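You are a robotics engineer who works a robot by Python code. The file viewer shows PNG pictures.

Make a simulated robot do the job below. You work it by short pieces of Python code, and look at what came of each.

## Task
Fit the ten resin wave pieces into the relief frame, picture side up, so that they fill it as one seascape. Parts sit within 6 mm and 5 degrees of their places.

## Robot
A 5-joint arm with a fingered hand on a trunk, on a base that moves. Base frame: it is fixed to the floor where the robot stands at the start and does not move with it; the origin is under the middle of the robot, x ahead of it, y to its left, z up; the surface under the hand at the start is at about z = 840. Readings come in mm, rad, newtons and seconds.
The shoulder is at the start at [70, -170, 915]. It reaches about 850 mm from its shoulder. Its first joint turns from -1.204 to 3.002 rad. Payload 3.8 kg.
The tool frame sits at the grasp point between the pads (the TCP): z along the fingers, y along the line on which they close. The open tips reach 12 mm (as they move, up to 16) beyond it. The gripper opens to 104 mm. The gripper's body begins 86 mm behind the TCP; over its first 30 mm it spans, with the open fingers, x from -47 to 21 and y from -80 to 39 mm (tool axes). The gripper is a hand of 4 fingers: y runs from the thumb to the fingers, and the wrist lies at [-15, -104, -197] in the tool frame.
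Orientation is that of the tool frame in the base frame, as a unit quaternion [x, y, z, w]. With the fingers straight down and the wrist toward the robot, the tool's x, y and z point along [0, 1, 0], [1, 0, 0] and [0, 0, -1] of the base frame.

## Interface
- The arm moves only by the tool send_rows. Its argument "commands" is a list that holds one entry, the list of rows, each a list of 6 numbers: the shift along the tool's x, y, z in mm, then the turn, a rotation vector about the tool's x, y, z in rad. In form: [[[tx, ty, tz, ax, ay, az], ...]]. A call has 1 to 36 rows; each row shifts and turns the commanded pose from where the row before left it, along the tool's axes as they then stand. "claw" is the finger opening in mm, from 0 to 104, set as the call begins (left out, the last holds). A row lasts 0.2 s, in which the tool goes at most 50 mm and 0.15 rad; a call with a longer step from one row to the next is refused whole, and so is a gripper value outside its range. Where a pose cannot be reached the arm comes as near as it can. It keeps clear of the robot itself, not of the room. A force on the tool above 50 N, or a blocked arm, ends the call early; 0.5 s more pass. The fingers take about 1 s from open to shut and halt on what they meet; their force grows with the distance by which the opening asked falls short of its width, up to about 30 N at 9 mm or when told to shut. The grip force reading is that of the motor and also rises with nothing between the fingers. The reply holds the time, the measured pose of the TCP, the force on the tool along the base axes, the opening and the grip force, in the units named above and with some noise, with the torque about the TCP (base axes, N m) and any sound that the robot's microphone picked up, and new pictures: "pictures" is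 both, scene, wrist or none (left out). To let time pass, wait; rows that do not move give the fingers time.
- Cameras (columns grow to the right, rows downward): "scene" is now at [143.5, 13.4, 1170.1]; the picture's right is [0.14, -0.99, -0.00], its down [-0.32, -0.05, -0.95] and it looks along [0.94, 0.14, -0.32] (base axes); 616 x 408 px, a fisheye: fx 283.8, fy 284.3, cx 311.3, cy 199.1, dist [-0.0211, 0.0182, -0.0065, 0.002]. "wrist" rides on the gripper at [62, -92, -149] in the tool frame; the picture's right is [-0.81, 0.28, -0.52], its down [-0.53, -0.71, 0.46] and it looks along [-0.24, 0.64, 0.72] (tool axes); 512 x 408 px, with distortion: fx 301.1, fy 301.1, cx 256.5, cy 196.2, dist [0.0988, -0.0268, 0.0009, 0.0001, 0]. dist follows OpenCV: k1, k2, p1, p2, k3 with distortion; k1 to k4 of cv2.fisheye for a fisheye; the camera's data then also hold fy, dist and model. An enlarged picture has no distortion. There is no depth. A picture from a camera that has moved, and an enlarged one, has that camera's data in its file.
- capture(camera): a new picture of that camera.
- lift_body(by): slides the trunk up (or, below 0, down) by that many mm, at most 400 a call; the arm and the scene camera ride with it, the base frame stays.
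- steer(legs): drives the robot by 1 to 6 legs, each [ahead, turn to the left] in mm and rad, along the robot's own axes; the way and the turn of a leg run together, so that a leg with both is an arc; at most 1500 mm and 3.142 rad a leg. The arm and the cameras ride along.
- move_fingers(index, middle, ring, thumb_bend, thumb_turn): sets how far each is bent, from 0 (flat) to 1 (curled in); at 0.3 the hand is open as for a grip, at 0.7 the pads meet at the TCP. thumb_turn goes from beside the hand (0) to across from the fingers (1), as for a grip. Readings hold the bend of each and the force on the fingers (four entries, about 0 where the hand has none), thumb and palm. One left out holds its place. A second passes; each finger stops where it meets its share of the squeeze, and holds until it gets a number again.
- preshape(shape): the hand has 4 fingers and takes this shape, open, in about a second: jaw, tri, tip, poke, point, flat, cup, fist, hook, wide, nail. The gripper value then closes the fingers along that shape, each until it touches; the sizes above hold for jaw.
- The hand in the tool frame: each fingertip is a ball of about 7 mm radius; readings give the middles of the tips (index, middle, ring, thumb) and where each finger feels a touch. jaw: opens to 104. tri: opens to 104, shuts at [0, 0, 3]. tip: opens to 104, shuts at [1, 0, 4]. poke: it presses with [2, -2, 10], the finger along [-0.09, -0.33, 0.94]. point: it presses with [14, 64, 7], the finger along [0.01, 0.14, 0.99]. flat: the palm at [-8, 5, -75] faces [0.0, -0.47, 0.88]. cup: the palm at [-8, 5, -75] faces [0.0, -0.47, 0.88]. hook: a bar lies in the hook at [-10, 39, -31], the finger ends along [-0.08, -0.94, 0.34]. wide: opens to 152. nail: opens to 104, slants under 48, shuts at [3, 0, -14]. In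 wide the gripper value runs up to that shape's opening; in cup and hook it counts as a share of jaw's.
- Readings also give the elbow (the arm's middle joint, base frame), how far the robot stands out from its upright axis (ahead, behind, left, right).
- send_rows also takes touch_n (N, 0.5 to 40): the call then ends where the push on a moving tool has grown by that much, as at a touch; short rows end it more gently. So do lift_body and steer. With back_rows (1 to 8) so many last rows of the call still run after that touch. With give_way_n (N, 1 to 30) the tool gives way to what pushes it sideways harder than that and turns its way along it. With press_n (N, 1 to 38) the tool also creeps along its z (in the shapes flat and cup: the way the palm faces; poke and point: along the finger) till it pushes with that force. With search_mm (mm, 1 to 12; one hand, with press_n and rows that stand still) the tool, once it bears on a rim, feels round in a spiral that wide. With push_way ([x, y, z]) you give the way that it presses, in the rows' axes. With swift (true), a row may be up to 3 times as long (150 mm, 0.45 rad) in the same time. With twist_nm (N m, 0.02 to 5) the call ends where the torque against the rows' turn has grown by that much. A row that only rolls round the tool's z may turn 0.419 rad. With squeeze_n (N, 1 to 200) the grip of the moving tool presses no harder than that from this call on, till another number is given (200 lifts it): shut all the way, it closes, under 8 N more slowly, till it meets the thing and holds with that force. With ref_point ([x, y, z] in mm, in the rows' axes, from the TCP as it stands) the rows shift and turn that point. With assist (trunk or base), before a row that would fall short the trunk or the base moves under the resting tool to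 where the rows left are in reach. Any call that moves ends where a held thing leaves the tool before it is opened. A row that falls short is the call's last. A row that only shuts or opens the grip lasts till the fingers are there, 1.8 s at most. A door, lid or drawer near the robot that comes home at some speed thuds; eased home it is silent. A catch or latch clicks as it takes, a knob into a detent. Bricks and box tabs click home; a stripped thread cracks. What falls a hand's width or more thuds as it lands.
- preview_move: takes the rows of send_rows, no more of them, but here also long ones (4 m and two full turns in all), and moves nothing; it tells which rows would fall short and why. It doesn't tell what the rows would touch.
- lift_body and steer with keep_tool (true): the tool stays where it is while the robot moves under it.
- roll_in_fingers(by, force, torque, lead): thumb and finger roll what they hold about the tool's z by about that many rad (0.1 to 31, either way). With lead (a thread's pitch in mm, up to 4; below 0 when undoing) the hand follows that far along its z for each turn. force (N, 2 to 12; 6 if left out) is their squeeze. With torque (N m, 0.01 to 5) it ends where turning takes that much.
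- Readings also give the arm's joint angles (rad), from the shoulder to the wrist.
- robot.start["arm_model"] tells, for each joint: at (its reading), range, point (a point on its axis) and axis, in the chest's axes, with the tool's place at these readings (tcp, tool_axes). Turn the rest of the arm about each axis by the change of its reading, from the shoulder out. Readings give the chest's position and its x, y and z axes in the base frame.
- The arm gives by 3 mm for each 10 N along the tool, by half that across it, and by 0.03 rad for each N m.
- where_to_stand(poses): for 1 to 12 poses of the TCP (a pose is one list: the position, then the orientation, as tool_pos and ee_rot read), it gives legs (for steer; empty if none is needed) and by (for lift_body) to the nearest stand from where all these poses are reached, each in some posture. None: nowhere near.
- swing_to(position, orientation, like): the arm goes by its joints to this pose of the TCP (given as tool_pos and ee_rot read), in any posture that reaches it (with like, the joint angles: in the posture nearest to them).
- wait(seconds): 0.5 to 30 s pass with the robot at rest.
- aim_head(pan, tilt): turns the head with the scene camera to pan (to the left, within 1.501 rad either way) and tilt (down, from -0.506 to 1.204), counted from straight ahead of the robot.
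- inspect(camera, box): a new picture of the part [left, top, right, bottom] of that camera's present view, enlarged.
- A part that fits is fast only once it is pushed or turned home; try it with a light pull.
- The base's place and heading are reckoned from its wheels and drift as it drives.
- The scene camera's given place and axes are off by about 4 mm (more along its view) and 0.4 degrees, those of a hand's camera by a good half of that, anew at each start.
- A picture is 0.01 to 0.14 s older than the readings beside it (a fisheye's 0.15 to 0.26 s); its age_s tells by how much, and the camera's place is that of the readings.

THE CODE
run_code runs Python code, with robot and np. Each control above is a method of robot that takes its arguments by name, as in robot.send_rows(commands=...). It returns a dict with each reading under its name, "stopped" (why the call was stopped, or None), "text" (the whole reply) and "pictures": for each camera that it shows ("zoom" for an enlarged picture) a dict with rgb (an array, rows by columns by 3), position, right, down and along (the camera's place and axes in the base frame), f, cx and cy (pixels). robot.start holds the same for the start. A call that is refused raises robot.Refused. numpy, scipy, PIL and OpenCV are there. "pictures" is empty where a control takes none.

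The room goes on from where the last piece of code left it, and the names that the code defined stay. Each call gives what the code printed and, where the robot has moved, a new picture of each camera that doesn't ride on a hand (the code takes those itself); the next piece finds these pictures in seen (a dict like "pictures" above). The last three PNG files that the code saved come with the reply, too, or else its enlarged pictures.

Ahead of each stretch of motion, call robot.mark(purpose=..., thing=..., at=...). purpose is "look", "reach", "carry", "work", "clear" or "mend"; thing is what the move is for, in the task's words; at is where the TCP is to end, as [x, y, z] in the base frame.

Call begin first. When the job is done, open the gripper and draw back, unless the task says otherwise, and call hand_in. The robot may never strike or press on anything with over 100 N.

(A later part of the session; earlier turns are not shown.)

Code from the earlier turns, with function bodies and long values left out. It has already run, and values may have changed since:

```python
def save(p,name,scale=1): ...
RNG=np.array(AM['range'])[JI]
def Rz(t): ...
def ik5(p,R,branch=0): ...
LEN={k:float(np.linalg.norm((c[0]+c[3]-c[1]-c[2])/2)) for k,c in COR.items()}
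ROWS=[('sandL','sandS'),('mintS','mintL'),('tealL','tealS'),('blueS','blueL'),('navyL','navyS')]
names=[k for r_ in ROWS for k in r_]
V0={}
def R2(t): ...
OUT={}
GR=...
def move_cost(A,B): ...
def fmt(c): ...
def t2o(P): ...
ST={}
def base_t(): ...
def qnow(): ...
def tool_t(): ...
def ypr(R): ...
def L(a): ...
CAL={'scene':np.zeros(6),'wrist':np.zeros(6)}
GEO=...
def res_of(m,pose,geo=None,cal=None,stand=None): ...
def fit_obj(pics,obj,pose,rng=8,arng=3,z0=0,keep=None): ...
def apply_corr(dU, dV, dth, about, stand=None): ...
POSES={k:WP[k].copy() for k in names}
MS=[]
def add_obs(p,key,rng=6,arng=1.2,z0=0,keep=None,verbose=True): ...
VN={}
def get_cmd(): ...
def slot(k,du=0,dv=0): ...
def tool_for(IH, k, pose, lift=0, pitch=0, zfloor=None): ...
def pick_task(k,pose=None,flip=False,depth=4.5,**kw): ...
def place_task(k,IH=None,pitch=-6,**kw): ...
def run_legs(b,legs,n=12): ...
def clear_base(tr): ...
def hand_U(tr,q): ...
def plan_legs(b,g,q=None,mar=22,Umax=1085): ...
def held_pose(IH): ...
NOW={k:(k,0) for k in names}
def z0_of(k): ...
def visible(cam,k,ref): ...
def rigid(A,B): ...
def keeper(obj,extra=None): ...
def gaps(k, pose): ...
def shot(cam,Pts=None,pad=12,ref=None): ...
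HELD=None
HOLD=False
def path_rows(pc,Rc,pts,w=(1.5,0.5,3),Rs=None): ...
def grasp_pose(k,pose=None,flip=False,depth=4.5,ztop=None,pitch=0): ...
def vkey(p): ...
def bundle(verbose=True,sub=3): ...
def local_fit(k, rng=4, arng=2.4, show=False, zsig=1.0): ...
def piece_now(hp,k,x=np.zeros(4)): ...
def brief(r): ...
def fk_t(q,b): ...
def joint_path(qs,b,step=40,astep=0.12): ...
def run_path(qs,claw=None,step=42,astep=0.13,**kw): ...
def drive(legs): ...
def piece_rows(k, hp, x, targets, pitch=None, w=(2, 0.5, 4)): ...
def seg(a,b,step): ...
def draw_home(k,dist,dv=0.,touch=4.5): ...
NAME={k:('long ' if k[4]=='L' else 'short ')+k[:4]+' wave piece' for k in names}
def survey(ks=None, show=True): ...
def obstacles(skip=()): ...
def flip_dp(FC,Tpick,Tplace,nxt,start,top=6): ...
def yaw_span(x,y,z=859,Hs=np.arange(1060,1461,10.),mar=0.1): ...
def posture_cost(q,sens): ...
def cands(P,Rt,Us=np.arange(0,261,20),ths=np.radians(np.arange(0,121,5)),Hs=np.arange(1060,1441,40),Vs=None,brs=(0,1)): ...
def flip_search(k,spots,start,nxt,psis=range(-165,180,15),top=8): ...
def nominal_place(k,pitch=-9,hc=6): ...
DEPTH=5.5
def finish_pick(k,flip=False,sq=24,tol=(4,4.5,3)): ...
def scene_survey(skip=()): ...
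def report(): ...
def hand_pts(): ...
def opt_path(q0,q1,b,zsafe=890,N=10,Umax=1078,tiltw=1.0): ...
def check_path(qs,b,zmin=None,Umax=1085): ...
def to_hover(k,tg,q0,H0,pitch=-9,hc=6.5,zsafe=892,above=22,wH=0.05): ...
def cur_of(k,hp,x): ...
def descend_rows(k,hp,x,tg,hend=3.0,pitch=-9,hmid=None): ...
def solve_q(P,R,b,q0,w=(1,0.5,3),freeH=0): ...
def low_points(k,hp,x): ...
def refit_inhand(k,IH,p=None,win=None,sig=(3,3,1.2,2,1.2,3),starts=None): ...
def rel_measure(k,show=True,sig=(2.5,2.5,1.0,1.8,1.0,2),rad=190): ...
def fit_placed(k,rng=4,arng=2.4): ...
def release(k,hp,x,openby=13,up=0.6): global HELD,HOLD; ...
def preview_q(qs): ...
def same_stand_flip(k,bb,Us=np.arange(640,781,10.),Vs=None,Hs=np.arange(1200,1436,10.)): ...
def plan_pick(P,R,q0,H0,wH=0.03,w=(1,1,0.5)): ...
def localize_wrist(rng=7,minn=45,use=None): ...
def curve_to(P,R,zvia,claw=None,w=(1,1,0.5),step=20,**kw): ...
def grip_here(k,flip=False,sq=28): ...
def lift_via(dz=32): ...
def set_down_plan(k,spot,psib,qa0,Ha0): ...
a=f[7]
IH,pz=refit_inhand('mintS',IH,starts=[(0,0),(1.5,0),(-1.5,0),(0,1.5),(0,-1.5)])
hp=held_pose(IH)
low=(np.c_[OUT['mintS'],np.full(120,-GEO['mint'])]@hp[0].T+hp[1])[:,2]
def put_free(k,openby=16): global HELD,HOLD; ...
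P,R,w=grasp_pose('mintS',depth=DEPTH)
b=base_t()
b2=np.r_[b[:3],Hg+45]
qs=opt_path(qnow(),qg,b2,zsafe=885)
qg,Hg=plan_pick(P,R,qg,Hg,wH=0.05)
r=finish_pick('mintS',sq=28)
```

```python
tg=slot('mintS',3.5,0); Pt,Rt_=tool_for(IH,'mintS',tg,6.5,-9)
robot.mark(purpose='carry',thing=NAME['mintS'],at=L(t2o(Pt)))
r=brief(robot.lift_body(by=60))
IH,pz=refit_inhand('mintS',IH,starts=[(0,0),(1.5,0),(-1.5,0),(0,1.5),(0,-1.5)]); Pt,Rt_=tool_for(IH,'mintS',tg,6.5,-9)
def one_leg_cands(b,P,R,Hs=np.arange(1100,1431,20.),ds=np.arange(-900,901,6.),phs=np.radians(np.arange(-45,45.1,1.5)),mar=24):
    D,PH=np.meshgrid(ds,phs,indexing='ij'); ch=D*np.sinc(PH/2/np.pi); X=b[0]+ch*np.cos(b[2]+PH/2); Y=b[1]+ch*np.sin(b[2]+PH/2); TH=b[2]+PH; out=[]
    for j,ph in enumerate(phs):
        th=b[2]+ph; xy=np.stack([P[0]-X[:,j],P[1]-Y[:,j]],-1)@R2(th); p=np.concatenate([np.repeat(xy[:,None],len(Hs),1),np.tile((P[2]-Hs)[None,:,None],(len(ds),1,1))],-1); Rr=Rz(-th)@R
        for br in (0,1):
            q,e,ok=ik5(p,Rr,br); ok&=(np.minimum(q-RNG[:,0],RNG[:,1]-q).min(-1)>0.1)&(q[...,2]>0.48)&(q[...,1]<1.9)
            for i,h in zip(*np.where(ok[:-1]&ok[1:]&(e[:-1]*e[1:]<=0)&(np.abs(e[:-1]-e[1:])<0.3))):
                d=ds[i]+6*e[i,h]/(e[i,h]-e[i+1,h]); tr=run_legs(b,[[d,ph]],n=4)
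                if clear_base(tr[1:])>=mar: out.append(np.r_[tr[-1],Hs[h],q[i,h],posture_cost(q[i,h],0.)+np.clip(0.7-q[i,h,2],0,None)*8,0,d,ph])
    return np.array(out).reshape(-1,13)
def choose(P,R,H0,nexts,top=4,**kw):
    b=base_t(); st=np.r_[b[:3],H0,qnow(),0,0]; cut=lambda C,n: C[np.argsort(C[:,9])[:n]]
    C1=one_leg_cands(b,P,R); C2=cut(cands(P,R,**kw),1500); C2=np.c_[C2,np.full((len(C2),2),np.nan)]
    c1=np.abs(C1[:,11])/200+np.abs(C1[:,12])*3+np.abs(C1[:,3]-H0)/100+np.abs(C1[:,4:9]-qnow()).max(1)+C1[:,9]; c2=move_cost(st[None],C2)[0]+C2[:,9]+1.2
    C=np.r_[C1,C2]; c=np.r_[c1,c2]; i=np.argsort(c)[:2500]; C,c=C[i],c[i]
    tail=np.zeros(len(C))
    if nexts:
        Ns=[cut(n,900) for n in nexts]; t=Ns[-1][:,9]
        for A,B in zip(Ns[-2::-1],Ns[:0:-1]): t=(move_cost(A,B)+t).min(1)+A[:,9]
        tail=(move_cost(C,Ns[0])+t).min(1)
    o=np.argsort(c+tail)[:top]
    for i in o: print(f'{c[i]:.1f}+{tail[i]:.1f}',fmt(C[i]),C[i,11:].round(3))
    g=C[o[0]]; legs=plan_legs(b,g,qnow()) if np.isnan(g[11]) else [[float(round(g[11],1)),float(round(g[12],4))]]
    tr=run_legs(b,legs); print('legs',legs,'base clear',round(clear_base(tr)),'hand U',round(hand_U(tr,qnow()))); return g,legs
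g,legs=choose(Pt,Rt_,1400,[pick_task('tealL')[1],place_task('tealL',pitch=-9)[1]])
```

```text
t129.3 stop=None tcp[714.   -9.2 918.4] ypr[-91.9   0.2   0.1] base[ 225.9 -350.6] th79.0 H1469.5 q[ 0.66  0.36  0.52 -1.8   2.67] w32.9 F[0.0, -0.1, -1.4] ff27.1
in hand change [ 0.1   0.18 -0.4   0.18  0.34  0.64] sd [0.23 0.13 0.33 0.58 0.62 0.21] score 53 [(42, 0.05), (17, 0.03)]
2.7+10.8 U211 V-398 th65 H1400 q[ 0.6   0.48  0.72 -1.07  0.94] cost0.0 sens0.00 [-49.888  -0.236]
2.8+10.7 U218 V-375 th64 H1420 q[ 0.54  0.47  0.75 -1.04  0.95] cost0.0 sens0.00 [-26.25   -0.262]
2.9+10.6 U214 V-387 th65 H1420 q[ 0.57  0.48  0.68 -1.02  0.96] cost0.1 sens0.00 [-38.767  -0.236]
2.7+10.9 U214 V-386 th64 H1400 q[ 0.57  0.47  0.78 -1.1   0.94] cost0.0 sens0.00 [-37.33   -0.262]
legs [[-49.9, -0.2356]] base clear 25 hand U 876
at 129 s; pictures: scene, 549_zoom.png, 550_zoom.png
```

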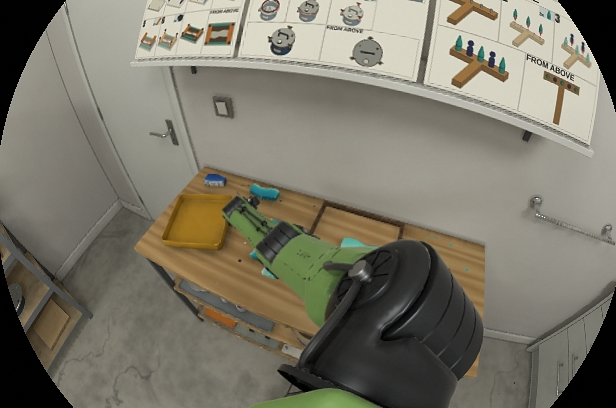

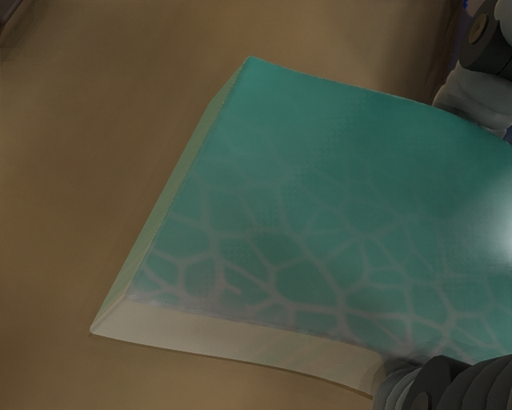

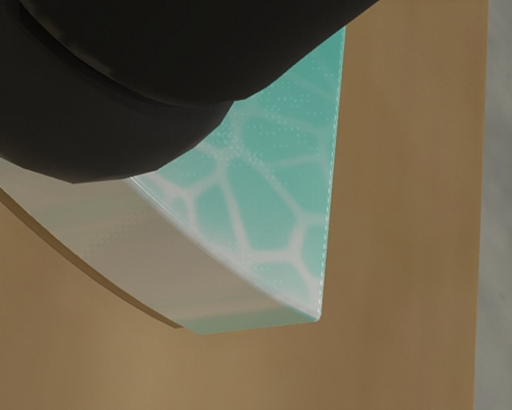

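```python
def locate(rng=10):
    A=[];B=[];Wt=[];pics=[]
    for cam in ('scene','wrist'):
        ref=shot(cam)
        for k in NOW:
            P_,ok=visible(cam,k,ref); p0=POSES[NOW[k][0]]
            if cam=='scene' and (ok.mean()<0.6 or NOW[k][1]): continue
            if cam=='wrist' and (ok.sum()<50 or np.linalg.norm(p0[:2]-tool_t()[0][:2])>300 or (NOW[k][1] and len(pics)>=2)): continue
            p=shot(cam,P_[ok],pad=10 if cam=='scene' else 22,ref=ref); ps,ms,inf=fit_obj([p],k,p0,rng,1.2,z0_of(k),keep=keeper(k))
            good=inf[1]<0.25 and inf[0]>0.6*ok.sum(); print(' ',cam,k,(ps-p0)[:2].round(1),np.degrees(ps-p0)[2].round(2),inf,'' if good else 'unused')
            if good: pics.append((p,k)); o=OUT[k][::15]; A.append(o@R2(p0[2]).T+p0[:2]); B.append(o@R2(ps[2]).T+ps[:2])
    use=np.ones(len(A),bool)
    for it in range(3):
        d,th,a=rigid(np.concatenate([x for x,u in zip(A,use) if u]),np.concatenate([x for x,u in zip(B,use) if u]))
        err=np.array([np.linalg.norm((x-a)@R2(th).T+a+d-y,axis=1).mean() for x,y in zip(A,B)])
        if (err*use).max()>2.2 and use.sum()>2: use[(err*use).argmax()]=False
        else: break
    print('corr',d.round(1),np.degrees(th).round(2),'err',err.round(1)); apply_corr(d[0],d[1],th,a)
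    for (p,k),u in zip(pics,use):
        if u: add_obs(p,NOW[k][0],rng=0,z0=z0_of(k),keep=keeper(k),verbose=False)
    bundle(False); b=base_t(); print('base',b[:2].round(1),np.degrees(b[2]).round(2),'clear',round(clear_base([b]))); save(shot('wrist'),'a.png')
r=drive(legs); locate()
x,hp=to_hover('mintS',tg,g[4:9],1400,above=22)
print(tg,gaps('mintS',tg)); low_points('mintS',hp,x)
```

```text
t131.7 stop=None tcp[ 763.2 -179.6  919.5] ypr[-105.2    0.2    0.4] base[ 210.2 -398.9] th65.7 H1471.8 q[ 0.66  0.36  0.52 -1.8   2.67] w33.1 F[-0.2, -0.3, -1.5] ff26.2
expected [ 210.8 -398. ] 65.5 settled by [-0.1 -0.5]
  scene tealL [-0.8  0.6] 0.04 (154, 0.13) 
  scene tealS [-0.8  0.8] 0.06 (123, 0.11) 
  scene blueS [-1.2  0.7] 0.01 (98, 0.12) 
  wrist navyL [-1.7 -1.6] -0.28 (68, 0.16) 
  wrist navyS [-1.8 -0.7] -0.49 (131, 0.18) 
corr [-1.3 -0. ] -0.0 err [0.8 1.  0.8 1.6 0.9]
base [ 210.7 -398.9] 65.6 clear 45
place q [ 0.58  0.49  0.75 -1.08  0.95] H 1400.1 left-over [-0.   -0.01 -0.  ]
path: lowest 896, farthest 954, tilt 16
t135.5 stop=None tcp[ 894.1 -101.5  950.9] ypr[-1.8 -8.4 -0.3] base[ 211.3 -399.1] th65.6 H1470.5 q[ 0.57  0.49  0.76 -1.09  0.96] w32.7 F[-0.1, 0.5, -0.9] ff25.5
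t136.7 stop=None tcp[ 893.9 -100.7  903.6] ypr[-1.8 -8.5 -0.3] base[ 210.7 -398.4] th65.6 H1424.0 q[ 0.58  0.49  0.74 -1.08  0.95] w32.7 F[-0.7, -0.1, -1.3] ff25.7
in hand change [-0.44 -0.41 -0.54 -0.91  0.66 -1.22] sd [0.23 0.14 0.31 0.57 0.54 0.21] score 53 [(42, 0.1), (18, 0.05)]
surroundings offset [-0.89 -0.87 -0.22  0.05] sd [0.07 0.13 0.04 0.13] [('frame', 45, 0.2), ('frame', 9, 0.2), ('sandL', 35, 0.24), ('sandL', 18, 0.15), ('sandS', 8, 0.65), ('mintL', 43, 0.14)]
piece [ 883.65 -106.69   -1.17] height 30.3 pitch -9.7 roll -1.1 {'left': -1.3, 'sandL': (2.3, 5.1), 'mintL': 1.9}
[ 884.05193504 -107.00268788    0.        ] {'left': -0.5, 'sandL': (3.6, 4.3), 'mintL': 1.9}
   far-left h 26.5 gap right 301.2 left -0.4 far 138.8
   far-right h 28.4 gap right 190.1 left 110.8 far 140.0
   near-right h 36.1 gap right 191.2 left 109.7 far 185.5
   near-left h 33.8 gap right 302.3 left -1.4 far 181.6
   lowest h 25.4 gap right 261.4 left 39.4 far 128.5
at 137 s; pictures: scene, a.png
```

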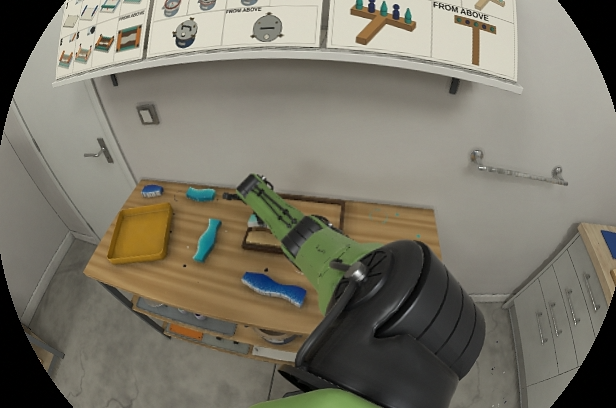

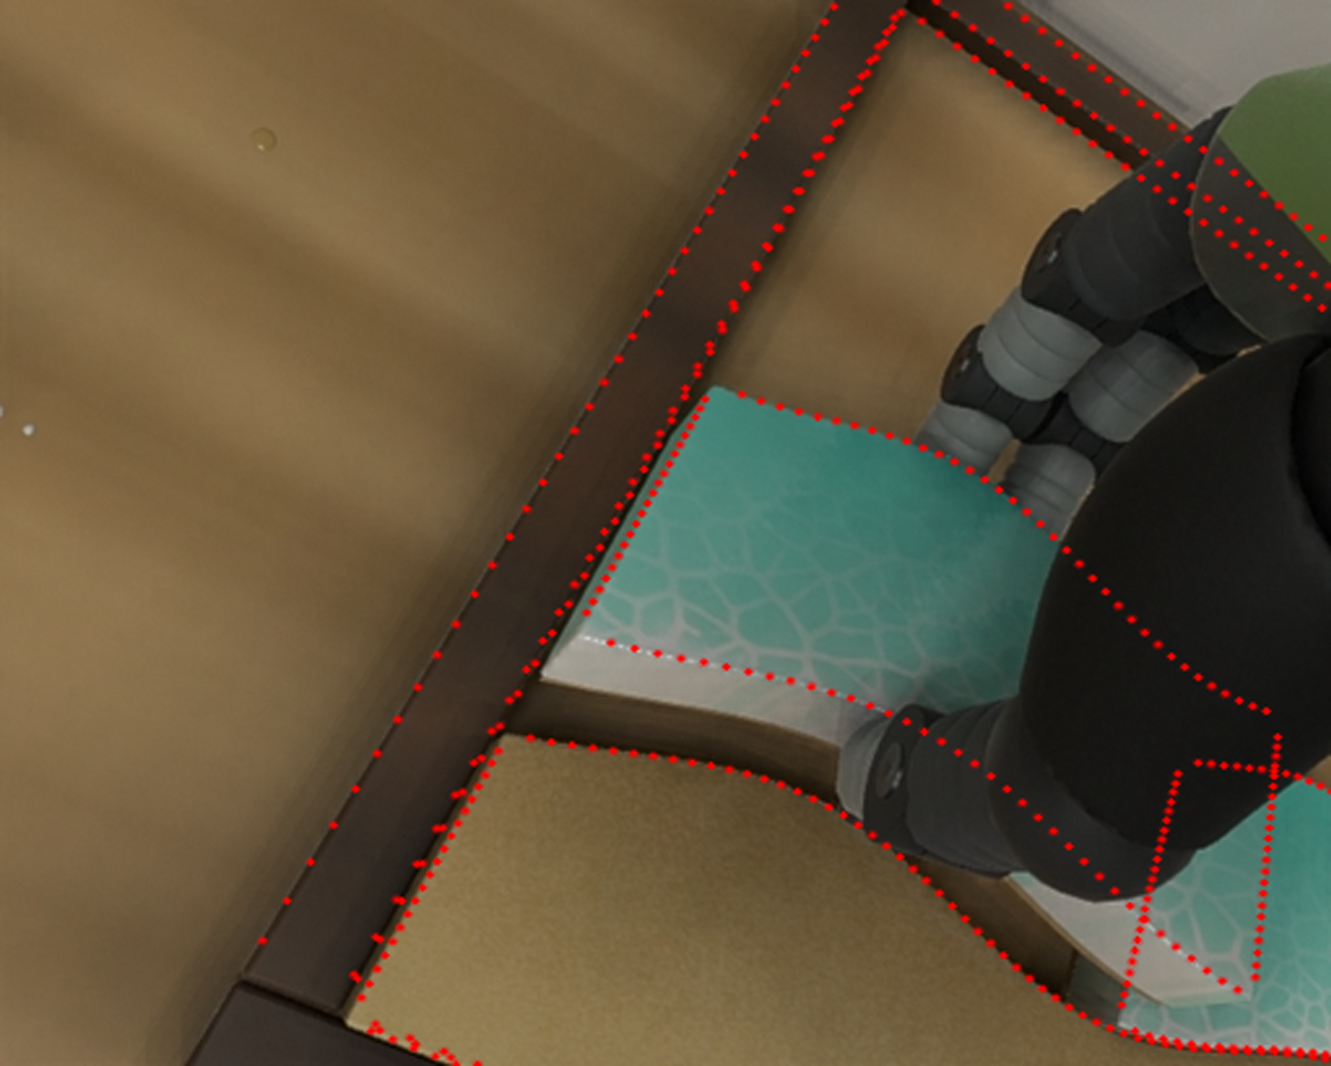

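```python
bundle(); report(); print(LEN)
for m in MS:
    r_=res_of(m,POSES[m['key']],cal=CAL[m['p']['cam']]+VN[vkey(m['p'])]); md=np.median(np.abs(r_))
    if md>0.3: print(m['p']['cam'],m['p']['stand'],m['key'],len(r_),md.round(2))
```

```text
chi2 739 n 3927 prior 59.8
scene [ 1.27  2.7   4.11 -0.12  0.16  0.02] [1.03 0.68 1.55 0.02 0.06 0.07]
wrist [-0.42  0.56 -1.58 -0.09  0.01 -0.11] [0.57 0.56 0.78 0.06 0.05 0.07]
zt=840.156(0.73) sand=18.214(0.14) mint=21.396(0.18) teal=24.301(0.19) blue=27.056(0.19) navy=30.151(0.18) frame=22.997(0.20) su=0.988(0.00) sv=0.989(0.00) fu=226.293(0.39) fv=300.838(0.48) rim=13.495(0.12) floor=15.182(0.15)
stand 5.65 [ 1.4 -6.4] frame [ 926.7 -202.7   -0. ]
sandL [0.3 0. ] 0.1 {'near': 0.1, 'left': 0.7, 'sandS': 1.0, 'mintL': (0.3, 0.7)}
sandS [-0.2  0. ] 0.1 {'near': -0.3, 'right': 0.7, 'sandL': 1.0, 'mintL': (0.7, 1.1)}
mintL [0.7 0.1] -0.1 {'right': 0.5, 'sandL': (0.3, 0.7), 'sandS': (0.7, 1.1)}
{'sandL': 189.23167018234554, 'blueL': 201.28974762764247, 'blueS': 100.28864591767106, 'tealS': 125.73210608273449, 'mintS': 112.48222081733628, 'tealL': 176.6191170287067, 'navyL': 163.94301601471165, 'navyS': 138.15299490058115, 'sandS': 112.6679302197391, 'mintL': 189.85998130201108}
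wrist 0 blueL 121 0.36
wrist 2 frame 31 0.3
wrist 2 sandL@1 103 0.73
wrist 2 frame 37 0.3
scene 2 sandL@1 169 1.86
scene 2 sandS 21 0.39
wrist 2 sandS 58 3.49
wrist 2 sandL@1 143 0.36
wrist 2 frame 70 0.34
wrist 2 frame 23 0.96
wrist 4 frame 83 0.94
wrist 4 frame 28 1.98
scene 6 frame 110 0.46
wrist 8 navyL 67 0.44
at 137 s; pictures: none, as the robot has not moved
```

```python
def purge(th=0.6):
    keep=[m for m in MS if np.median(np.abs(res_of(m,POSES[m['key']],cal=CAL[m['p']['cam']]+VN.get(vkey(m['p']),0))))<th]; print('dropped',len(MS)-len(keep)); MS[:]=keep
purge(); bundle(False)
def mate_v(k,du):
    # V of piece k when its end touches its row neighbour
    j=[a for a in ROWS[names.index(k)//2] if a!=k][0]; s_=slot(k,du); sg=np.sign(V0[k]-V0[j]); g_=gaps(k,s_)[j]; return s_[1]-sg*g_,sg
def slide_in(k,hp,x,du=3.5,hs=13.5,pitch=-9,away=2.2,past=2.2,hA=None):
    vm,sg=mate_v(k,du); s_=slot(k,du); cur=cur_of(k,hp,x); hA=min(cur[3]-2,GEO[k[:4]]+8) if hA is None else hA
    A=np.r_[s_[0],vm+sg*away,0,hA]; B=np.r_[s_[0],vm+sg*away,0,hs]; C=np.r_[s_[0],vm-sg*past,0,hs]
    rows=piece_rows(k,hp,x,seg(cur,A,2.5)+seg(A,B,4.5)+seg(B,C,1.2),pitch=pitch)
    r=brief(robot.send_rows(commands=[rows],touch_n=4)); x,hp=rel_measure(k); low_points(k,hp,x); return x,hp,sg
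x,hp=rel_measure('mintS',show=False)
x,hp,sg=slide_in('mintS',hp,x,hs=14)
```

```text
dropped 6
in hand change [ 0.03 -0.05 -0.18 -0.    0.1  -0.03] sd [0.23 0.15 0.31 0.56 0.54 0.21] score 55 [(42, 0.11), (18, 0.06)]
surroundings offset [-1.   -0.77 -0.2   0.06] sd [0.07 0.15 0.04 0.15] [('frame', 45, 0.19), ('sandL', 36, 0.18), ('sandL', 13, 0.38), ('sandS', 8, 0.6), ('mintL', 44, 0.12)]
piece [ 883.72 -106.75   -1.22] height 29.9 pitch -9.8 roll -1.1 {'left': -1.3, 'sandL': (2.2, 5.0), 'mintL': 1.9}
left-over turn [-0.02 -0.25 -0.  ]
t138.7 stop=None tcp[ 893.6 -103.   888.1] ypr[-0.7 -7.6  0.8] base[ 211.  -397.7] th65.6 H1424.0 q[ 0.56  0.48  0.72 -1.01  0.96] w32.7 F[0.1, 1.6, -1.0] ff25.9
in hand change [-0.22  0.29  0.11  0.85 -0.45 -0.07] sd [0.23 0.14 0.31 0.57 0.56 0.22] score 52 [(42, 0.04), (17, 0.08)]
surroundings offset [-0.07 -0.54 -0.19 -0.65] sd [0.07 0.13 0.04 0.13] [('frame', 47, 0.19), ('frame', 7, 0.1), ('sandL', 25, 0.11), ('sandL', 20, 0.1), ('mintL', 39, 0.09)]
piece [ 883.7  -109.46    0.03] height 14.1 pitch -8.3 roll 0.8 {'left': 1.9, 'sandL': (2.9, 4.1), 'mintL': -0.6}
   far-left h 12.5 gap right 298.8 left 2.0 far 139.6
   far-right h 10.7 gap right 187.6 left 113.2 far 139.0
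   near-right h 17.4 gap right 187.7 left 113.1 far 184.7
   near-left h 18.7 gap right 298.9 left 1.9 far 182.6
   lowest h 10.2 gap right 249.8 left 51.0 far 128.8
at 139 s; pictures: scene, a.png
```

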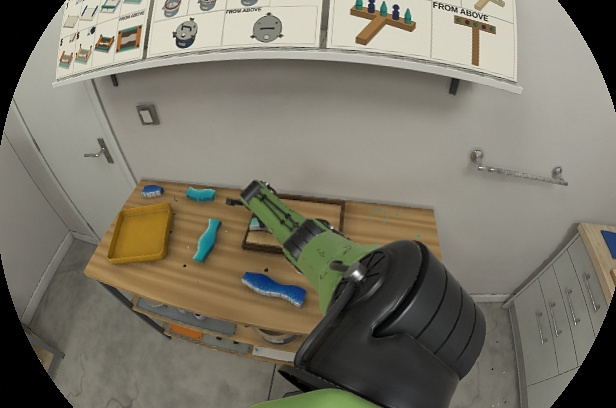

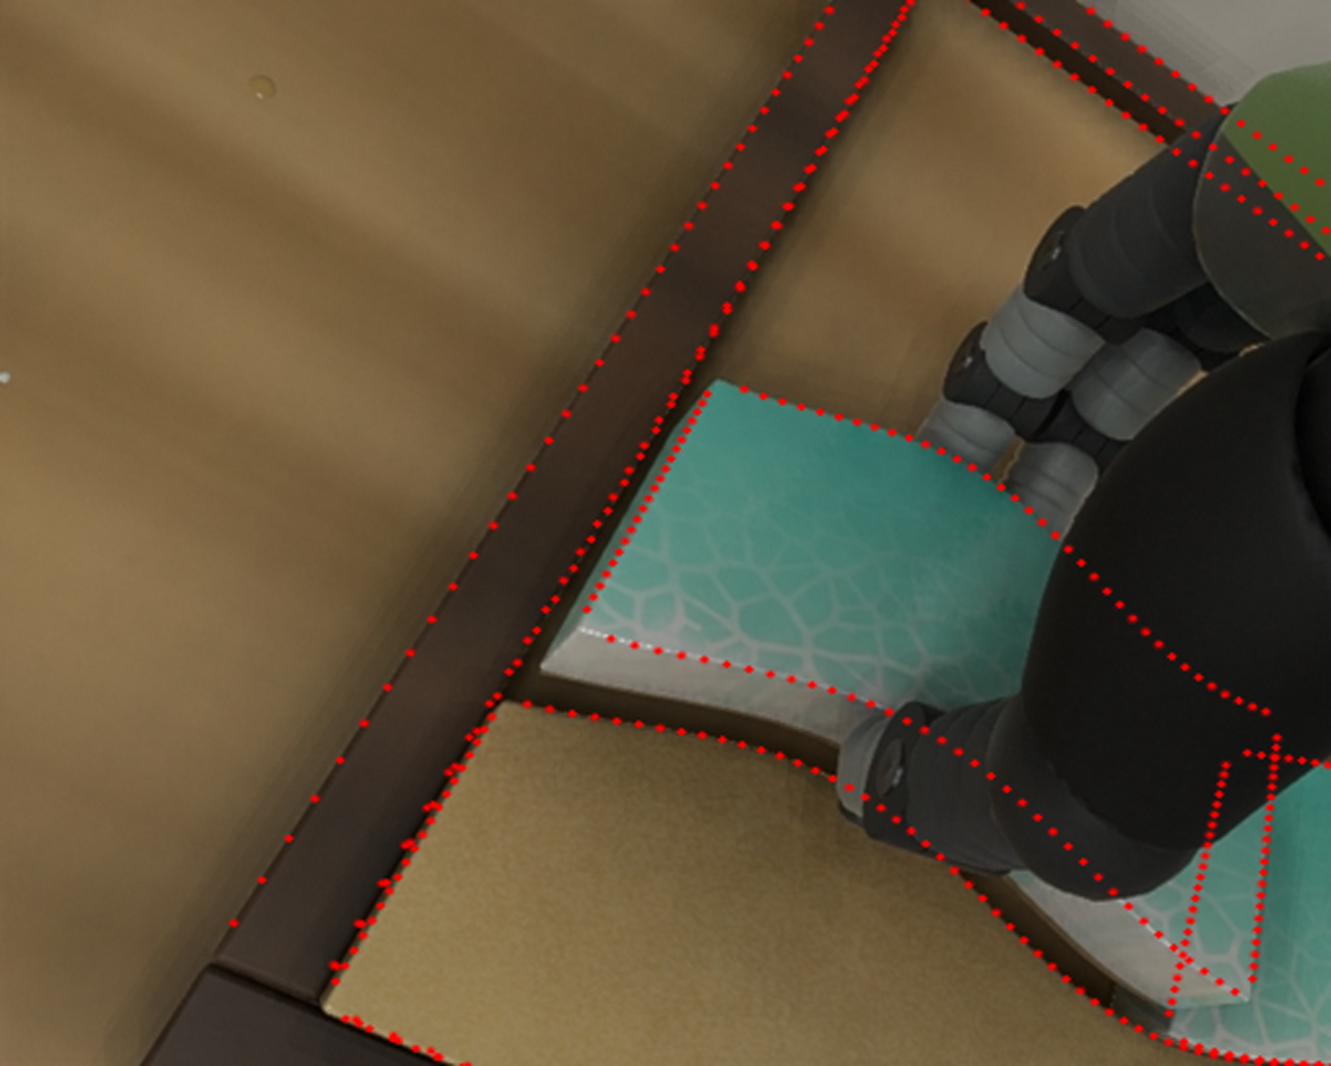

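```python
def seat(k,hp,x,relax=0.,hend=3.0,du=0.):
    h=piece_now(hp,k,x)[1]; pc,Rc=get_cmd(); dz=h-hend; n=int(np.ceil(dz/1.5)); pts=[(du*min(1,(i+1)/2),relax*min(1,(i+1)/2),-dz*(i+1)/n) for i in range(n)]
    r=brief(robot.send_rows(commands=[path_rows(pc,Rc,pts,w=(2,0.5,4))],touch_n=3.2)); print(r.get('touch'),r['finger forces'])
    x,hp=rel_measure(k); low_points(k,hp,x); return x,hp
x,hp=seat('mintS',hp,x,relax=0.8*sg)
if piece_now(hp,'mintS',x)[1]<8.5: release('mintS',hp,x)
```

```text
t140.8 stop=stopped in row 8: the force on the tool changed by as much as was asked; the commanded pose now lies on the row's line, as far along as the tool got tcp[ 892.6 -104.1  879.7] ypr[-0.8 -8.2  0.8] base[ 210.6 -398. ] th65.6 H1424.0 q[ 0.59  0.48  0.64 -0.97  0.95] w32.4 F[0.3, 2.4, 1.1] ff24.7
[[9.9, 20.6, 3.6], [-8.0, 20.0, 4.6], None, [0.1, -22.6, 3.3]] [12.9, 12.1, 0.0, 0.0, 26.4, 0.0]
in hand change [ 0.07 -0.04  0.12 -0.61 -0.05  1.35] sd [0.23 0.14 0.32 0.56 0.57 0.21] score 52 [(41, 0.05), (17, 0.05)]
surroundings offset [-0.69 -1.63 -0.16  0.37] sd [0.07 0.15 0.05 0.13] [('frame', 48, 0.03), ('sandL', 16, 0.05), ('sandL', 19, 0.05), ('mintL', 27, 0.09)]
piece [ 883.44 -108.63    1.21] height 7.0 pitch -9.0 roll 0.4 {'left': 0.8, 'sandL': (1.8, 4.4), 'mintL': -0.3}
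   far-left h 4.9 gap right 300.0 left 0.8 far 141.1
   far-right h 3.8 gap right 188.8 left 112.0 far 138.0
   near-right h 11.1 gap right 188.0 left 112.8 far 183.7
   near-left h 11.7 gap right 299.2 left 1.6 far 184.0
   lowest h 2.7 gap right 253.1 left 47.7 far 129.1
t142.1 stop=None tcp[ 894.1 -104.5  880.5] ypr[-0.6 -8.3  0.7] base[ 211.  -399.1] th65.6 H1422.5 q[ 0.58  0.48  0.65 -0.97  0.95] w44.7 F[-0.2, -0.1, -0.4] ff0.0
mintS [ 3.6 -1.2] 0.14 (36, 0.21) {'left': 1.6, 'sandL': (2.7, 3.8), 'mintL': -0.3} 
  6dof [ 0.98 -1.33 -2.95 -0.33  0.91 -0.27] sd [0.62 0.14 1.86 1.07 1.66 0.3 ]
tips [[919.9, -96.3, 870.0], [920.0, -114.1, 870.1], [859.5, -105.4, 880.7]] top 877.0
at 142 s; pictures: scene, a.png
```

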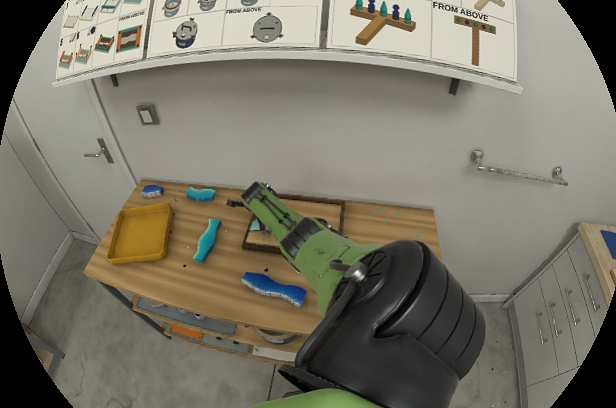

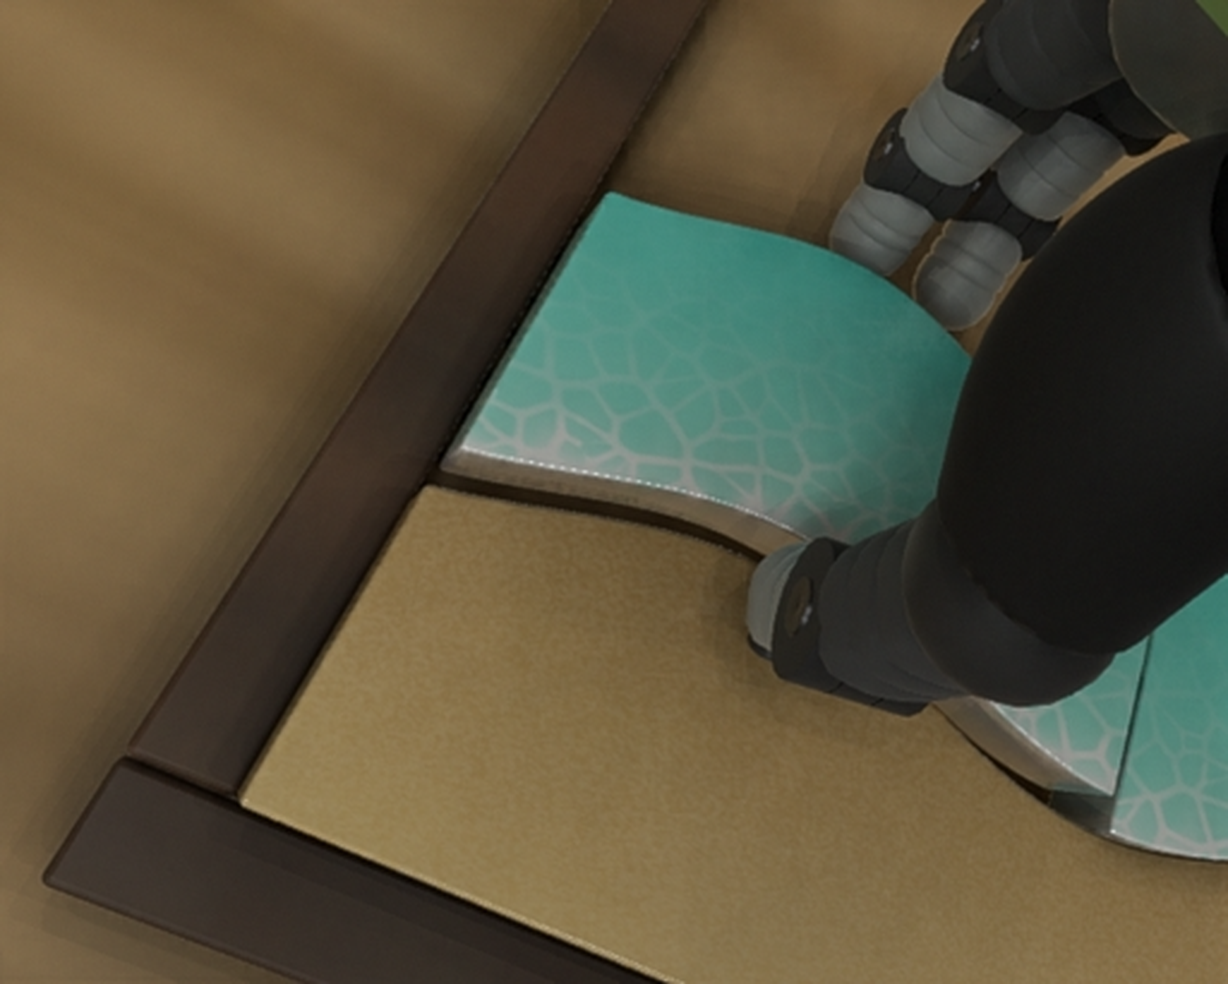

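```python
def finish_place(k,dist,lift=50,dv=0.):
    r=draw_home(k,dist,dv)
    robot.mark(purpose='clear',thing=NAME[k],at=L(t2o(tool_t()[0]+[0,0,lift])))
    r=brief(robot.lift_body(by=float(min(lift,1483-base_t()[3]))))
    POSES[NOW[k][0]]=slot(k,0.4+0.3*(names.index(k)//2),0); survey([k])
finish_place('mintS',10.5)
GR['tealL']=(-5,-1)
P,R,w=grasp_pose('tealL',depth=DEPTH); print(P,ypr(R),w)
Tt=pick_task('tealS',flip=True)[1]
g,legs=choose(P,R,1410,[place_task('tealL',pitch=-9)[1],Tt],top=6)
```

```text
t144.3 stop=None tcp[ 887.3 -104.5  889.8] ypr[-0.7 -7.4  0.6] base[ 211.  -399.3] th65.6 H1422.5 q[ 0.53  0.48  0.78 -1.04  0.97] w44.5 F[0.0, 0.2, -1.3] ff0.1
t145.6 stop=None tcp[ 887.5 -103.   939.6] ypr[-0.7 -7.6  0.7] base[ 211.8 -398.3] th65.6 H1473.8 q[ 0.53  0.48  0.78 -1.04  0.97] w44.8 F[-0.2, 0.7, -0.3] ff0.0
wrist 8 mintS@2 [ 0.3 -1.5] 0.25 (33, 0.06)
sandL [0.4 0.4] 0.1 {'near': 0.3, 'left': 0.2, 'sandS': 1.3, 'mintL': (0.2, 0.4), 'mintS': (-0.3, 0.8)}
sandS [-0.   0.1] 0.1 {'near': -0.2, 'right': 0.7, 'sandL': 1.3, 'mintL': (0.5, 1.0)}
mintL [0.8 0.1] -0.1 {'right': 0.5, 'sandL': (0.2, 0.4), 'sandS': (0.5, 1.0), 'mintS': 0.2}
mintS [ 0.7 -0.5] 0.4 {'left': 0.8, 'sandL': (-0.3, 0.8), 'mintL': 0.2}
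[801.70789385  92.86745722 862.10885142] [-91.89532335  -0.           0.        ] 57.099999999996754
7.5+8.7 U200 V-53 th65 H1420 q[ 0.47  0.47  0.74 -1.77  2.4 ] cost0.2 sens-0.08 [nan nan]
7.1+9.1 U220 V-117 th70 H1420 q[ 0.55  0.46  0.62 -1.75  2.47] cost0.8 sens-0.10 [nan nan]
7.7+8.8 U220 V-63 th65 H1420 q[ 0.43  0.44  0.84 -1.83  2.43] cost0.9 sens-0.07 [nan nan]
8.2+8.5 U200 V-126 th70 H1380 q[ 0.59  0.49  0.68 -1.85  2.43] cost1.3 sens-0.08 [nan nan]
8.6+8.3 U180 V-111 th70 H1380 q[ 0.62  0.53  0.6  -1.79  2.39] cost1.2 sens-0.10 [nan nan]
8.2+8.8 U200 V-102 th70 H1420 q[ 0.58  0.49  0.52 -1.69  2.43] cost1.4 sens-0.14 [nan nan]
legs [[0.0, 0.4593], [345.2, 0.0], [0.0, -0.4701]] base clear 39 hand U 944
at 146 s; pictures: scene, a.png
```

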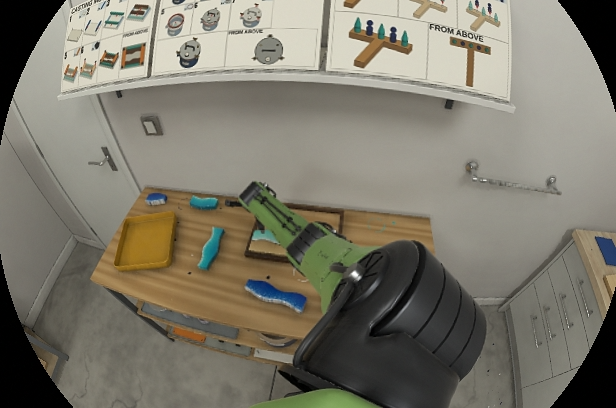

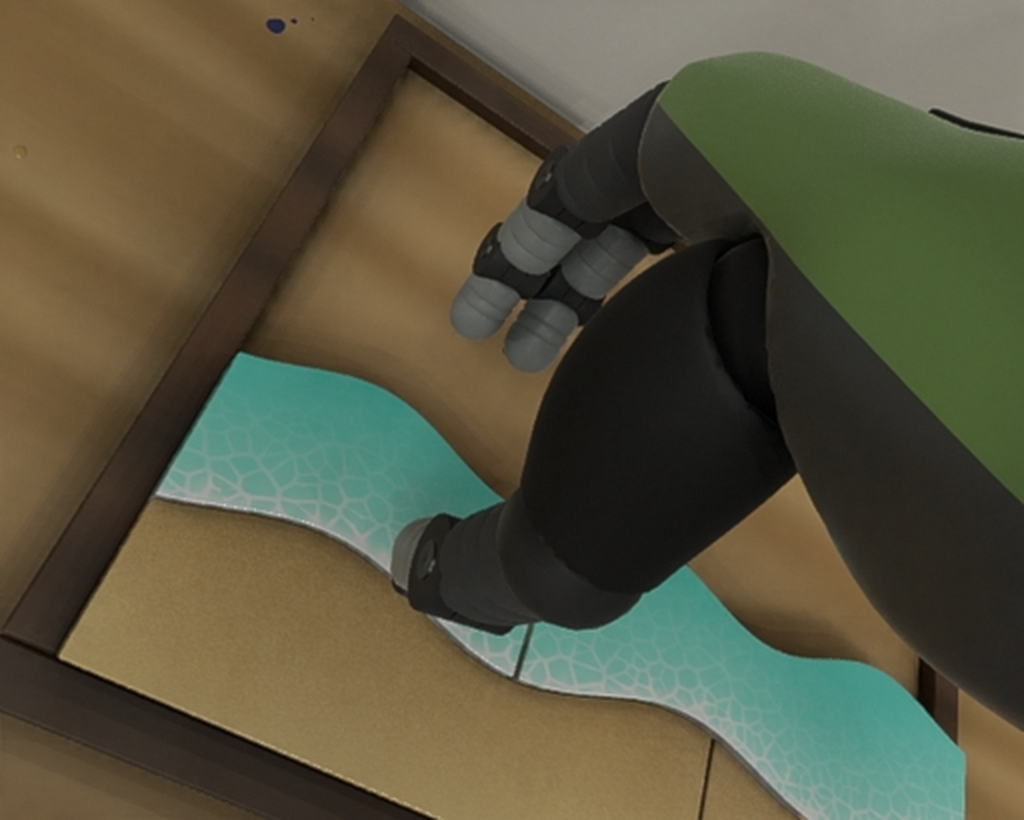

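```python
import inspect
print(P,w,g,legs)
print(GR, NOW, base_t(), qnow())
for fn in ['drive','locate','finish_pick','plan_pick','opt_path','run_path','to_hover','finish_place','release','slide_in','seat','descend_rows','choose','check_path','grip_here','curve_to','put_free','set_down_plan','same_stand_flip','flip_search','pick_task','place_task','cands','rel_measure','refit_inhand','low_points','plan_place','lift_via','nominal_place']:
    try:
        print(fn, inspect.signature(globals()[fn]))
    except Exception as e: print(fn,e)
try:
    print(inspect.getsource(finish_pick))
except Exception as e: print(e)
report()
```

```text
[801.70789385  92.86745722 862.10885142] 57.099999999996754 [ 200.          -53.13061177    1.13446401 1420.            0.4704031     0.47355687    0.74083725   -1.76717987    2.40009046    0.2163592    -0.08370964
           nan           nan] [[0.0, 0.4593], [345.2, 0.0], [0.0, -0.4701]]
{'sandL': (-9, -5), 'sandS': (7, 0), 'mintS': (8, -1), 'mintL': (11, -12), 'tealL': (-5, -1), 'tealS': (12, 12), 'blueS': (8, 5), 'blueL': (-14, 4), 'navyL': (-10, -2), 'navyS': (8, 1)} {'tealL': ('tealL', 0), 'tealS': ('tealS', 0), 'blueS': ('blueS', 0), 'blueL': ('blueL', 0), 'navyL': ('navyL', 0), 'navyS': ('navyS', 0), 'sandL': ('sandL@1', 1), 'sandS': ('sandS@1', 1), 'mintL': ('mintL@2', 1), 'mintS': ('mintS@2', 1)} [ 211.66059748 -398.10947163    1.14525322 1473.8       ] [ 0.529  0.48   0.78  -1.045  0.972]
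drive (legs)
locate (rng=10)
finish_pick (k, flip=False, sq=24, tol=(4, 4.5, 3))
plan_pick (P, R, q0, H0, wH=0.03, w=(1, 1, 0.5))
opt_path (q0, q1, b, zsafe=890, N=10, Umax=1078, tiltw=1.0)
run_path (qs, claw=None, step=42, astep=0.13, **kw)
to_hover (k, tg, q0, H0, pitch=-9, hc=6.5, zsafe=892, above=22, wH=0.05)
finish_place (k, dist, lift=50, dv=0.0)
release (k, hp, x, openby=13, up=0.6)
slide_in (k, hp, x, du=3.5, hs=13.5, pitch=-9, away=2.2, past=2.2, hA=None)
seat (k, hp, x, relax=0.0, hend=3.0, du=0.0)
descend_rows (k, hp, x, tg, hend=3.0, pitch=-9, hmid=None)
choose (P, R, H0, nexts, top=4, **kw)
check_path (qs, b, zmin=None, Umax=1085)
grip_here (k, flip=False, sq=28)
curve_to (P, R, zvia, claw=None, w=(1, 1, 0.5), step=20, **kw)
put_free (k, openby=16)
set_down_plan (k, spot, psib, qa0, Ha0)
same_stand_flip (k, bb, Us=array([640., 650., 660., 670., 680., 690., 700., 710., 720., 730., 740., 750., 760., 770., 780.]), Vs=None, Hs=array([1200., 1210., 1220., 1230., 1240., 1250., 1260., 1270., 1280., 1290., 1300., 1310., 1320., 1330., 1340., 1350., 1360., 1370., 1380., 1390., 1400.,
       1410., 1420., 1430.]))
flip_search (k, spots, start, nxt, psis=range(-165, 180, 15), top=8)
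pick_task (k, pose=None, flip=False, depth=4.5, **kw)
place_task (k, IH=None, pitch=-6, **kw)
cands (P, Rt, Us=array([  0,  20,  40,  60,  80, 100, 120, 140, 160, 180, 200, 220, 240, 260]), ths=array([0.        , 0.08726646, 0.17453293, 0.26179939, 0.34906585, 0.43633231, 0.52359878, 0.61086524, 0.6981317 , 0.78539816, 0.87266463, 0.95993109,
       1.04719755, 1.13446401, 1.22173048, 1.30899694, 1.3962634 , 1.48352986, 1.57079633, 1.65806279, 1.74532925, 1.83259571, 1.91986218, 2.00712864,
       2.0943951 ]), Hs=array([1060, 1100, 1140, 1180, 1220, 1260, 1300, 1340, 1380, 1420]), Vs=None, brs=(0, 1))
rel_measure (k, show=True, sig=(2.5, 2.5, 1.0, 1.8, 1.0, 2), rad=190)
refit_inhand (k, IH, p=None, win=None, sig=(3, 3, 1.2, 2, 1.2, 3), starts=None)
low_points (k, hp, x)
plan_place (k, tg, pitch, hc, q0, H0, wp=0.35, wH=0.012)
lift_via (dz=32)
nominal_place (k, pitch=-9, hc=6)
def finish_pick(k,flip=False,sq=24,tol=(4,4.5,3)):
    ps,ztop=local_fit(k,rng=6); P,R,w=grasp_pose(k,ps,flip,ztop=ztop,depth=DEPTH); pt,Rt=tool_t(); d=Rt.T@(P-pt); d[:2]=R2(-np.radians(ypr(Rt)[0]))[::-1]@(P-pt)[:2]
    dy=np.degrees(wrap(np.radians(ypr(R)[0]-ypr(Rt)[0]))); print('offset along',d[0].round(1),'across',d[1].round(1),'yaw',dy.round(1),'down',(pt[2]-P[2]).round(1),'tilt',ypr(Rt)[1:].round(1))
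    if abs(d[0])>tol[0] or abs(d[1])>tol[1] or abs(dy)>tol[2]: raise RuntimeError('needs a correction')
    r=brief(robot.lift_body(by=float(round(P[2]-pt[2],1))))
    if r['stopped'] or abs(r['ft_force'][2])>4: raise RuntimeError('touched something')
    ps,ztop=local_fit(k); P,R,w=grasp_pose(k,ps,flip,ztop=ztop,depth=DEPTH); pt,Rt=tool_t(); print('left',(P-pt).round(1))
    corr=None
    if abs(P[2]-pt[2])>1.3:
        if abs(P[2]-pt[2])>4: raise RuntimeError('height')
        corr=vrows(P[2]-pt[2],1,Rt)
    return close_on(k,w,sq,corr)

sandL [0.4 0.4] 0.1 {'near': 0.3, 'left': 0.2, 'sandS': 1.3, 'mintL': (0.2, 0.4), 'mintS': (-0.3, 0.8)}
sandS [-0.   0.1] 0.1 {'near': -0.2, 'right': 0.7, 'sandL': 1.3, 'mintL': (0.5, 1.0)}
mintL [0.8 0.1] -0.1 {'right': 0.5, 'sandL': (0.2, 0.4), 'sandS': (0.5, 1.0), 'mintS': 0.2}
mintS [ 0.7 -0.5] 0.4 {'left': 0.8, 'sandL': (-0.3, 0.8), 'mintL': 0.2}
at 146 s; pictures: none, as the robot has not moved
```

```python
k='tealL'
robot.mark(purpose='reach',thing=NAME[k],at=L(t2o(P)))
drive(legs); locate()
P,R,w=grasp_pose(k,depth=DEPTH)
qg,Hg=plan_pick(P,R,g[4:9],1420)
print(base_t(), tool_t()[0])
qs=opt_path(qnow(),qg,base_t(),zsafe=900); check_path(qs,base_t(),890)
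print(np.array([fk_t(q,base_t())[0] for q in qs]).round(0))
```

```text
t151.1 stop=None tcp[884.5 241.4 940. ] ypr[-1.6 -7.5  0.7] base[204.7 -42.5] th64.7 H1473.6 q[ 0.52  0.48  0.79 -1.05  0.97] w44.8 F[0.1, -0.4, 0.0] ff0.1
expected [200.  -53.1] 65.0 settled by [-0.  -0.3]
  wrist tealL [-0.1  6.4] 0.21 (60, 0.06) 
corr [-0.1  6.4] 0.21 err [0.]
base [204.2 -46.3] 64.52 clear 52
pick q [ 0.45  0.47  0.76 -1.77  2.4 ] H 1424.9 left-over [ 0.02 -0.07  0.06]
[ 204.16462937  -46.29016339    1.12606117 1473.6       ] [884.60889159 236.07845015 940.65138406]
path: lowest 899, farthest 946, tilt 13
[[885. 236. 941.]
 [880. 224. 937.]
 [874. 211. 932.]
 [868. 199. 929.]
 [861. 186. 925.]
 [854. 173. 922.]
 [847. 160. 919.]
 [839. 147. 917.]
 [831. 134. 915.]
 [822. 121. 913.]
 [812. 107. 912.]
 [802.  93. 911.]]
at 151 s; pictures: scene, a.png
```

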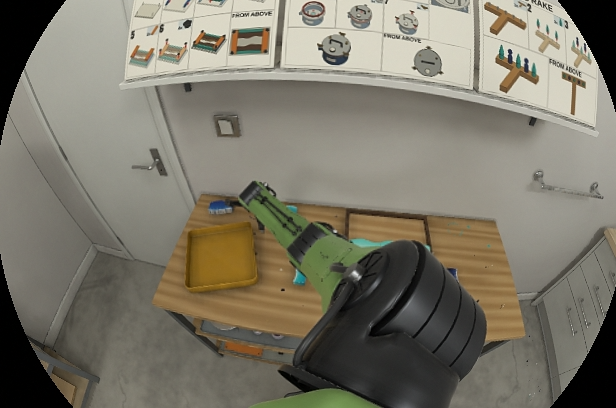

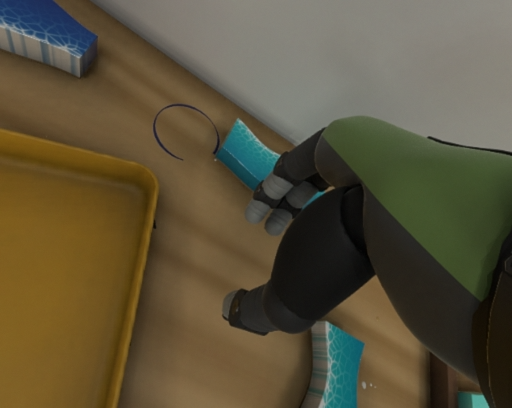

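```python
run_path(qs,claw=float(round(w+15)))
ps,ztop=local_fit(k,rng=8,show=True)
P2,R2_,w2=grasp_pose(k,ps,ztop=ztop,depth=DEPTH); pt,Rt=tool_t(); print(P2-pt, ypr(R2_), ypr(Rt))
```

```text
t154.3 stop=None tcp[801.7  93.2 910.6] ypr[-91.8   0.1  -0. ] base[204.3 -46.4] th64.5 H1473.6 q[ 0.45  0.47  0.77 -1.77  2.4 ] w72.6 F[-0.2, -0.5, 0.2] ff0.1
tealL seen at [0.4 1.4] -0.33 dz -1.05 n 100 med 0.06
[  1.69053887   0.44955694 -49.51895874] [-92.22903365  -0.           0.        ] [-91.84883119   0.10022597   0.07679672]
at 154 s; pictures: scene, a.png
```

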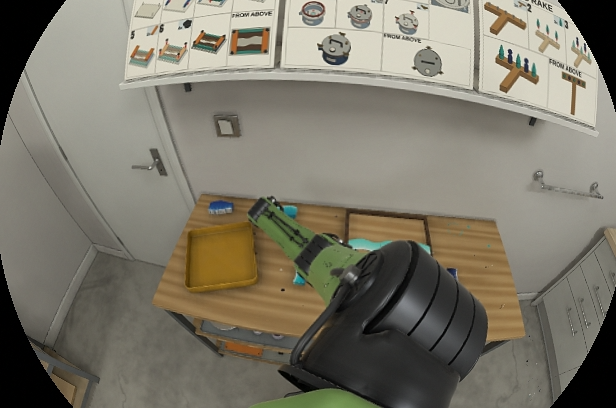

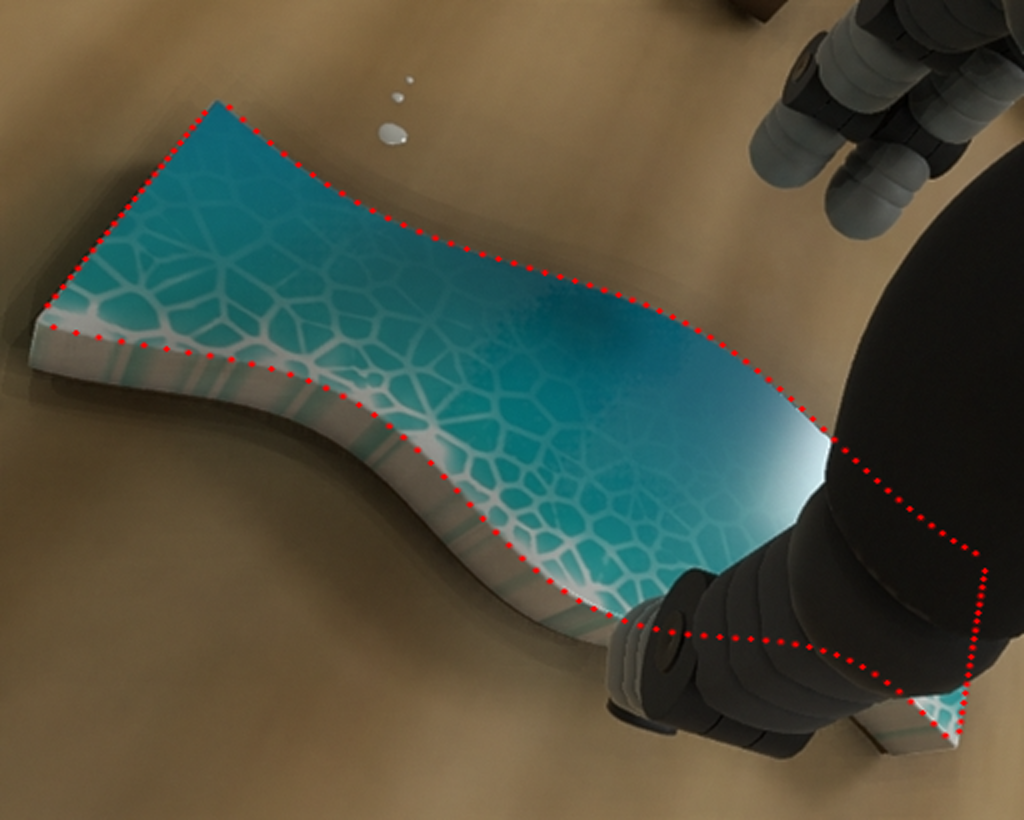

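```python
r=finish_pick('tealL',sq=28)
```

```text
tealL seen at [0.4 1.4] -0.33 dz -1.07 n 100 med 0.06
offset along 1.7 across -0.5 yaw -0.4 down 49.5 tilt [0.1 0.1]
t155.5 stop=None tcp[800.6  93.4 860.6] ypr[-91.7  -0.    0. ] base[202.8 -45.9] th64.5 H1423.3 q[ 0.45  0.47  0.77 -1.77  2.4 ] w72.6 F[-0.5, -0.6, 0.3] ff0.1
tealL seen at [0.8 1.4] -0.31 dz -0.61 n 101 med 0.05
left [ 1.6  0.8 -0. ]
t157.4 stop=None tcp[800.7  93.4 860.1] ypr[-91.7  -0.   -0.1] base[203.2 -45.9] th64.5 H1423.3 q[ 0.45  0.47  0.77 -1.77  2.4 ] w43.3 F[-0.1, 0.8, 0.3] ff19.9
[10.6, 11.9, 0.1, 0.0, 22.5, 0.1] [[8.0, 26.5, 4.2], [-8.3, 26.7, 3.8], None, [-0.2, -28.5, 2.5]]
tealL seen at [1.6 2.5] -0.44 dz -0.39 n 101 med 0.05
in hand [ 6.7 -1.5 -2.8] 0.5
at 157 s; pictures: scene, a.png
```

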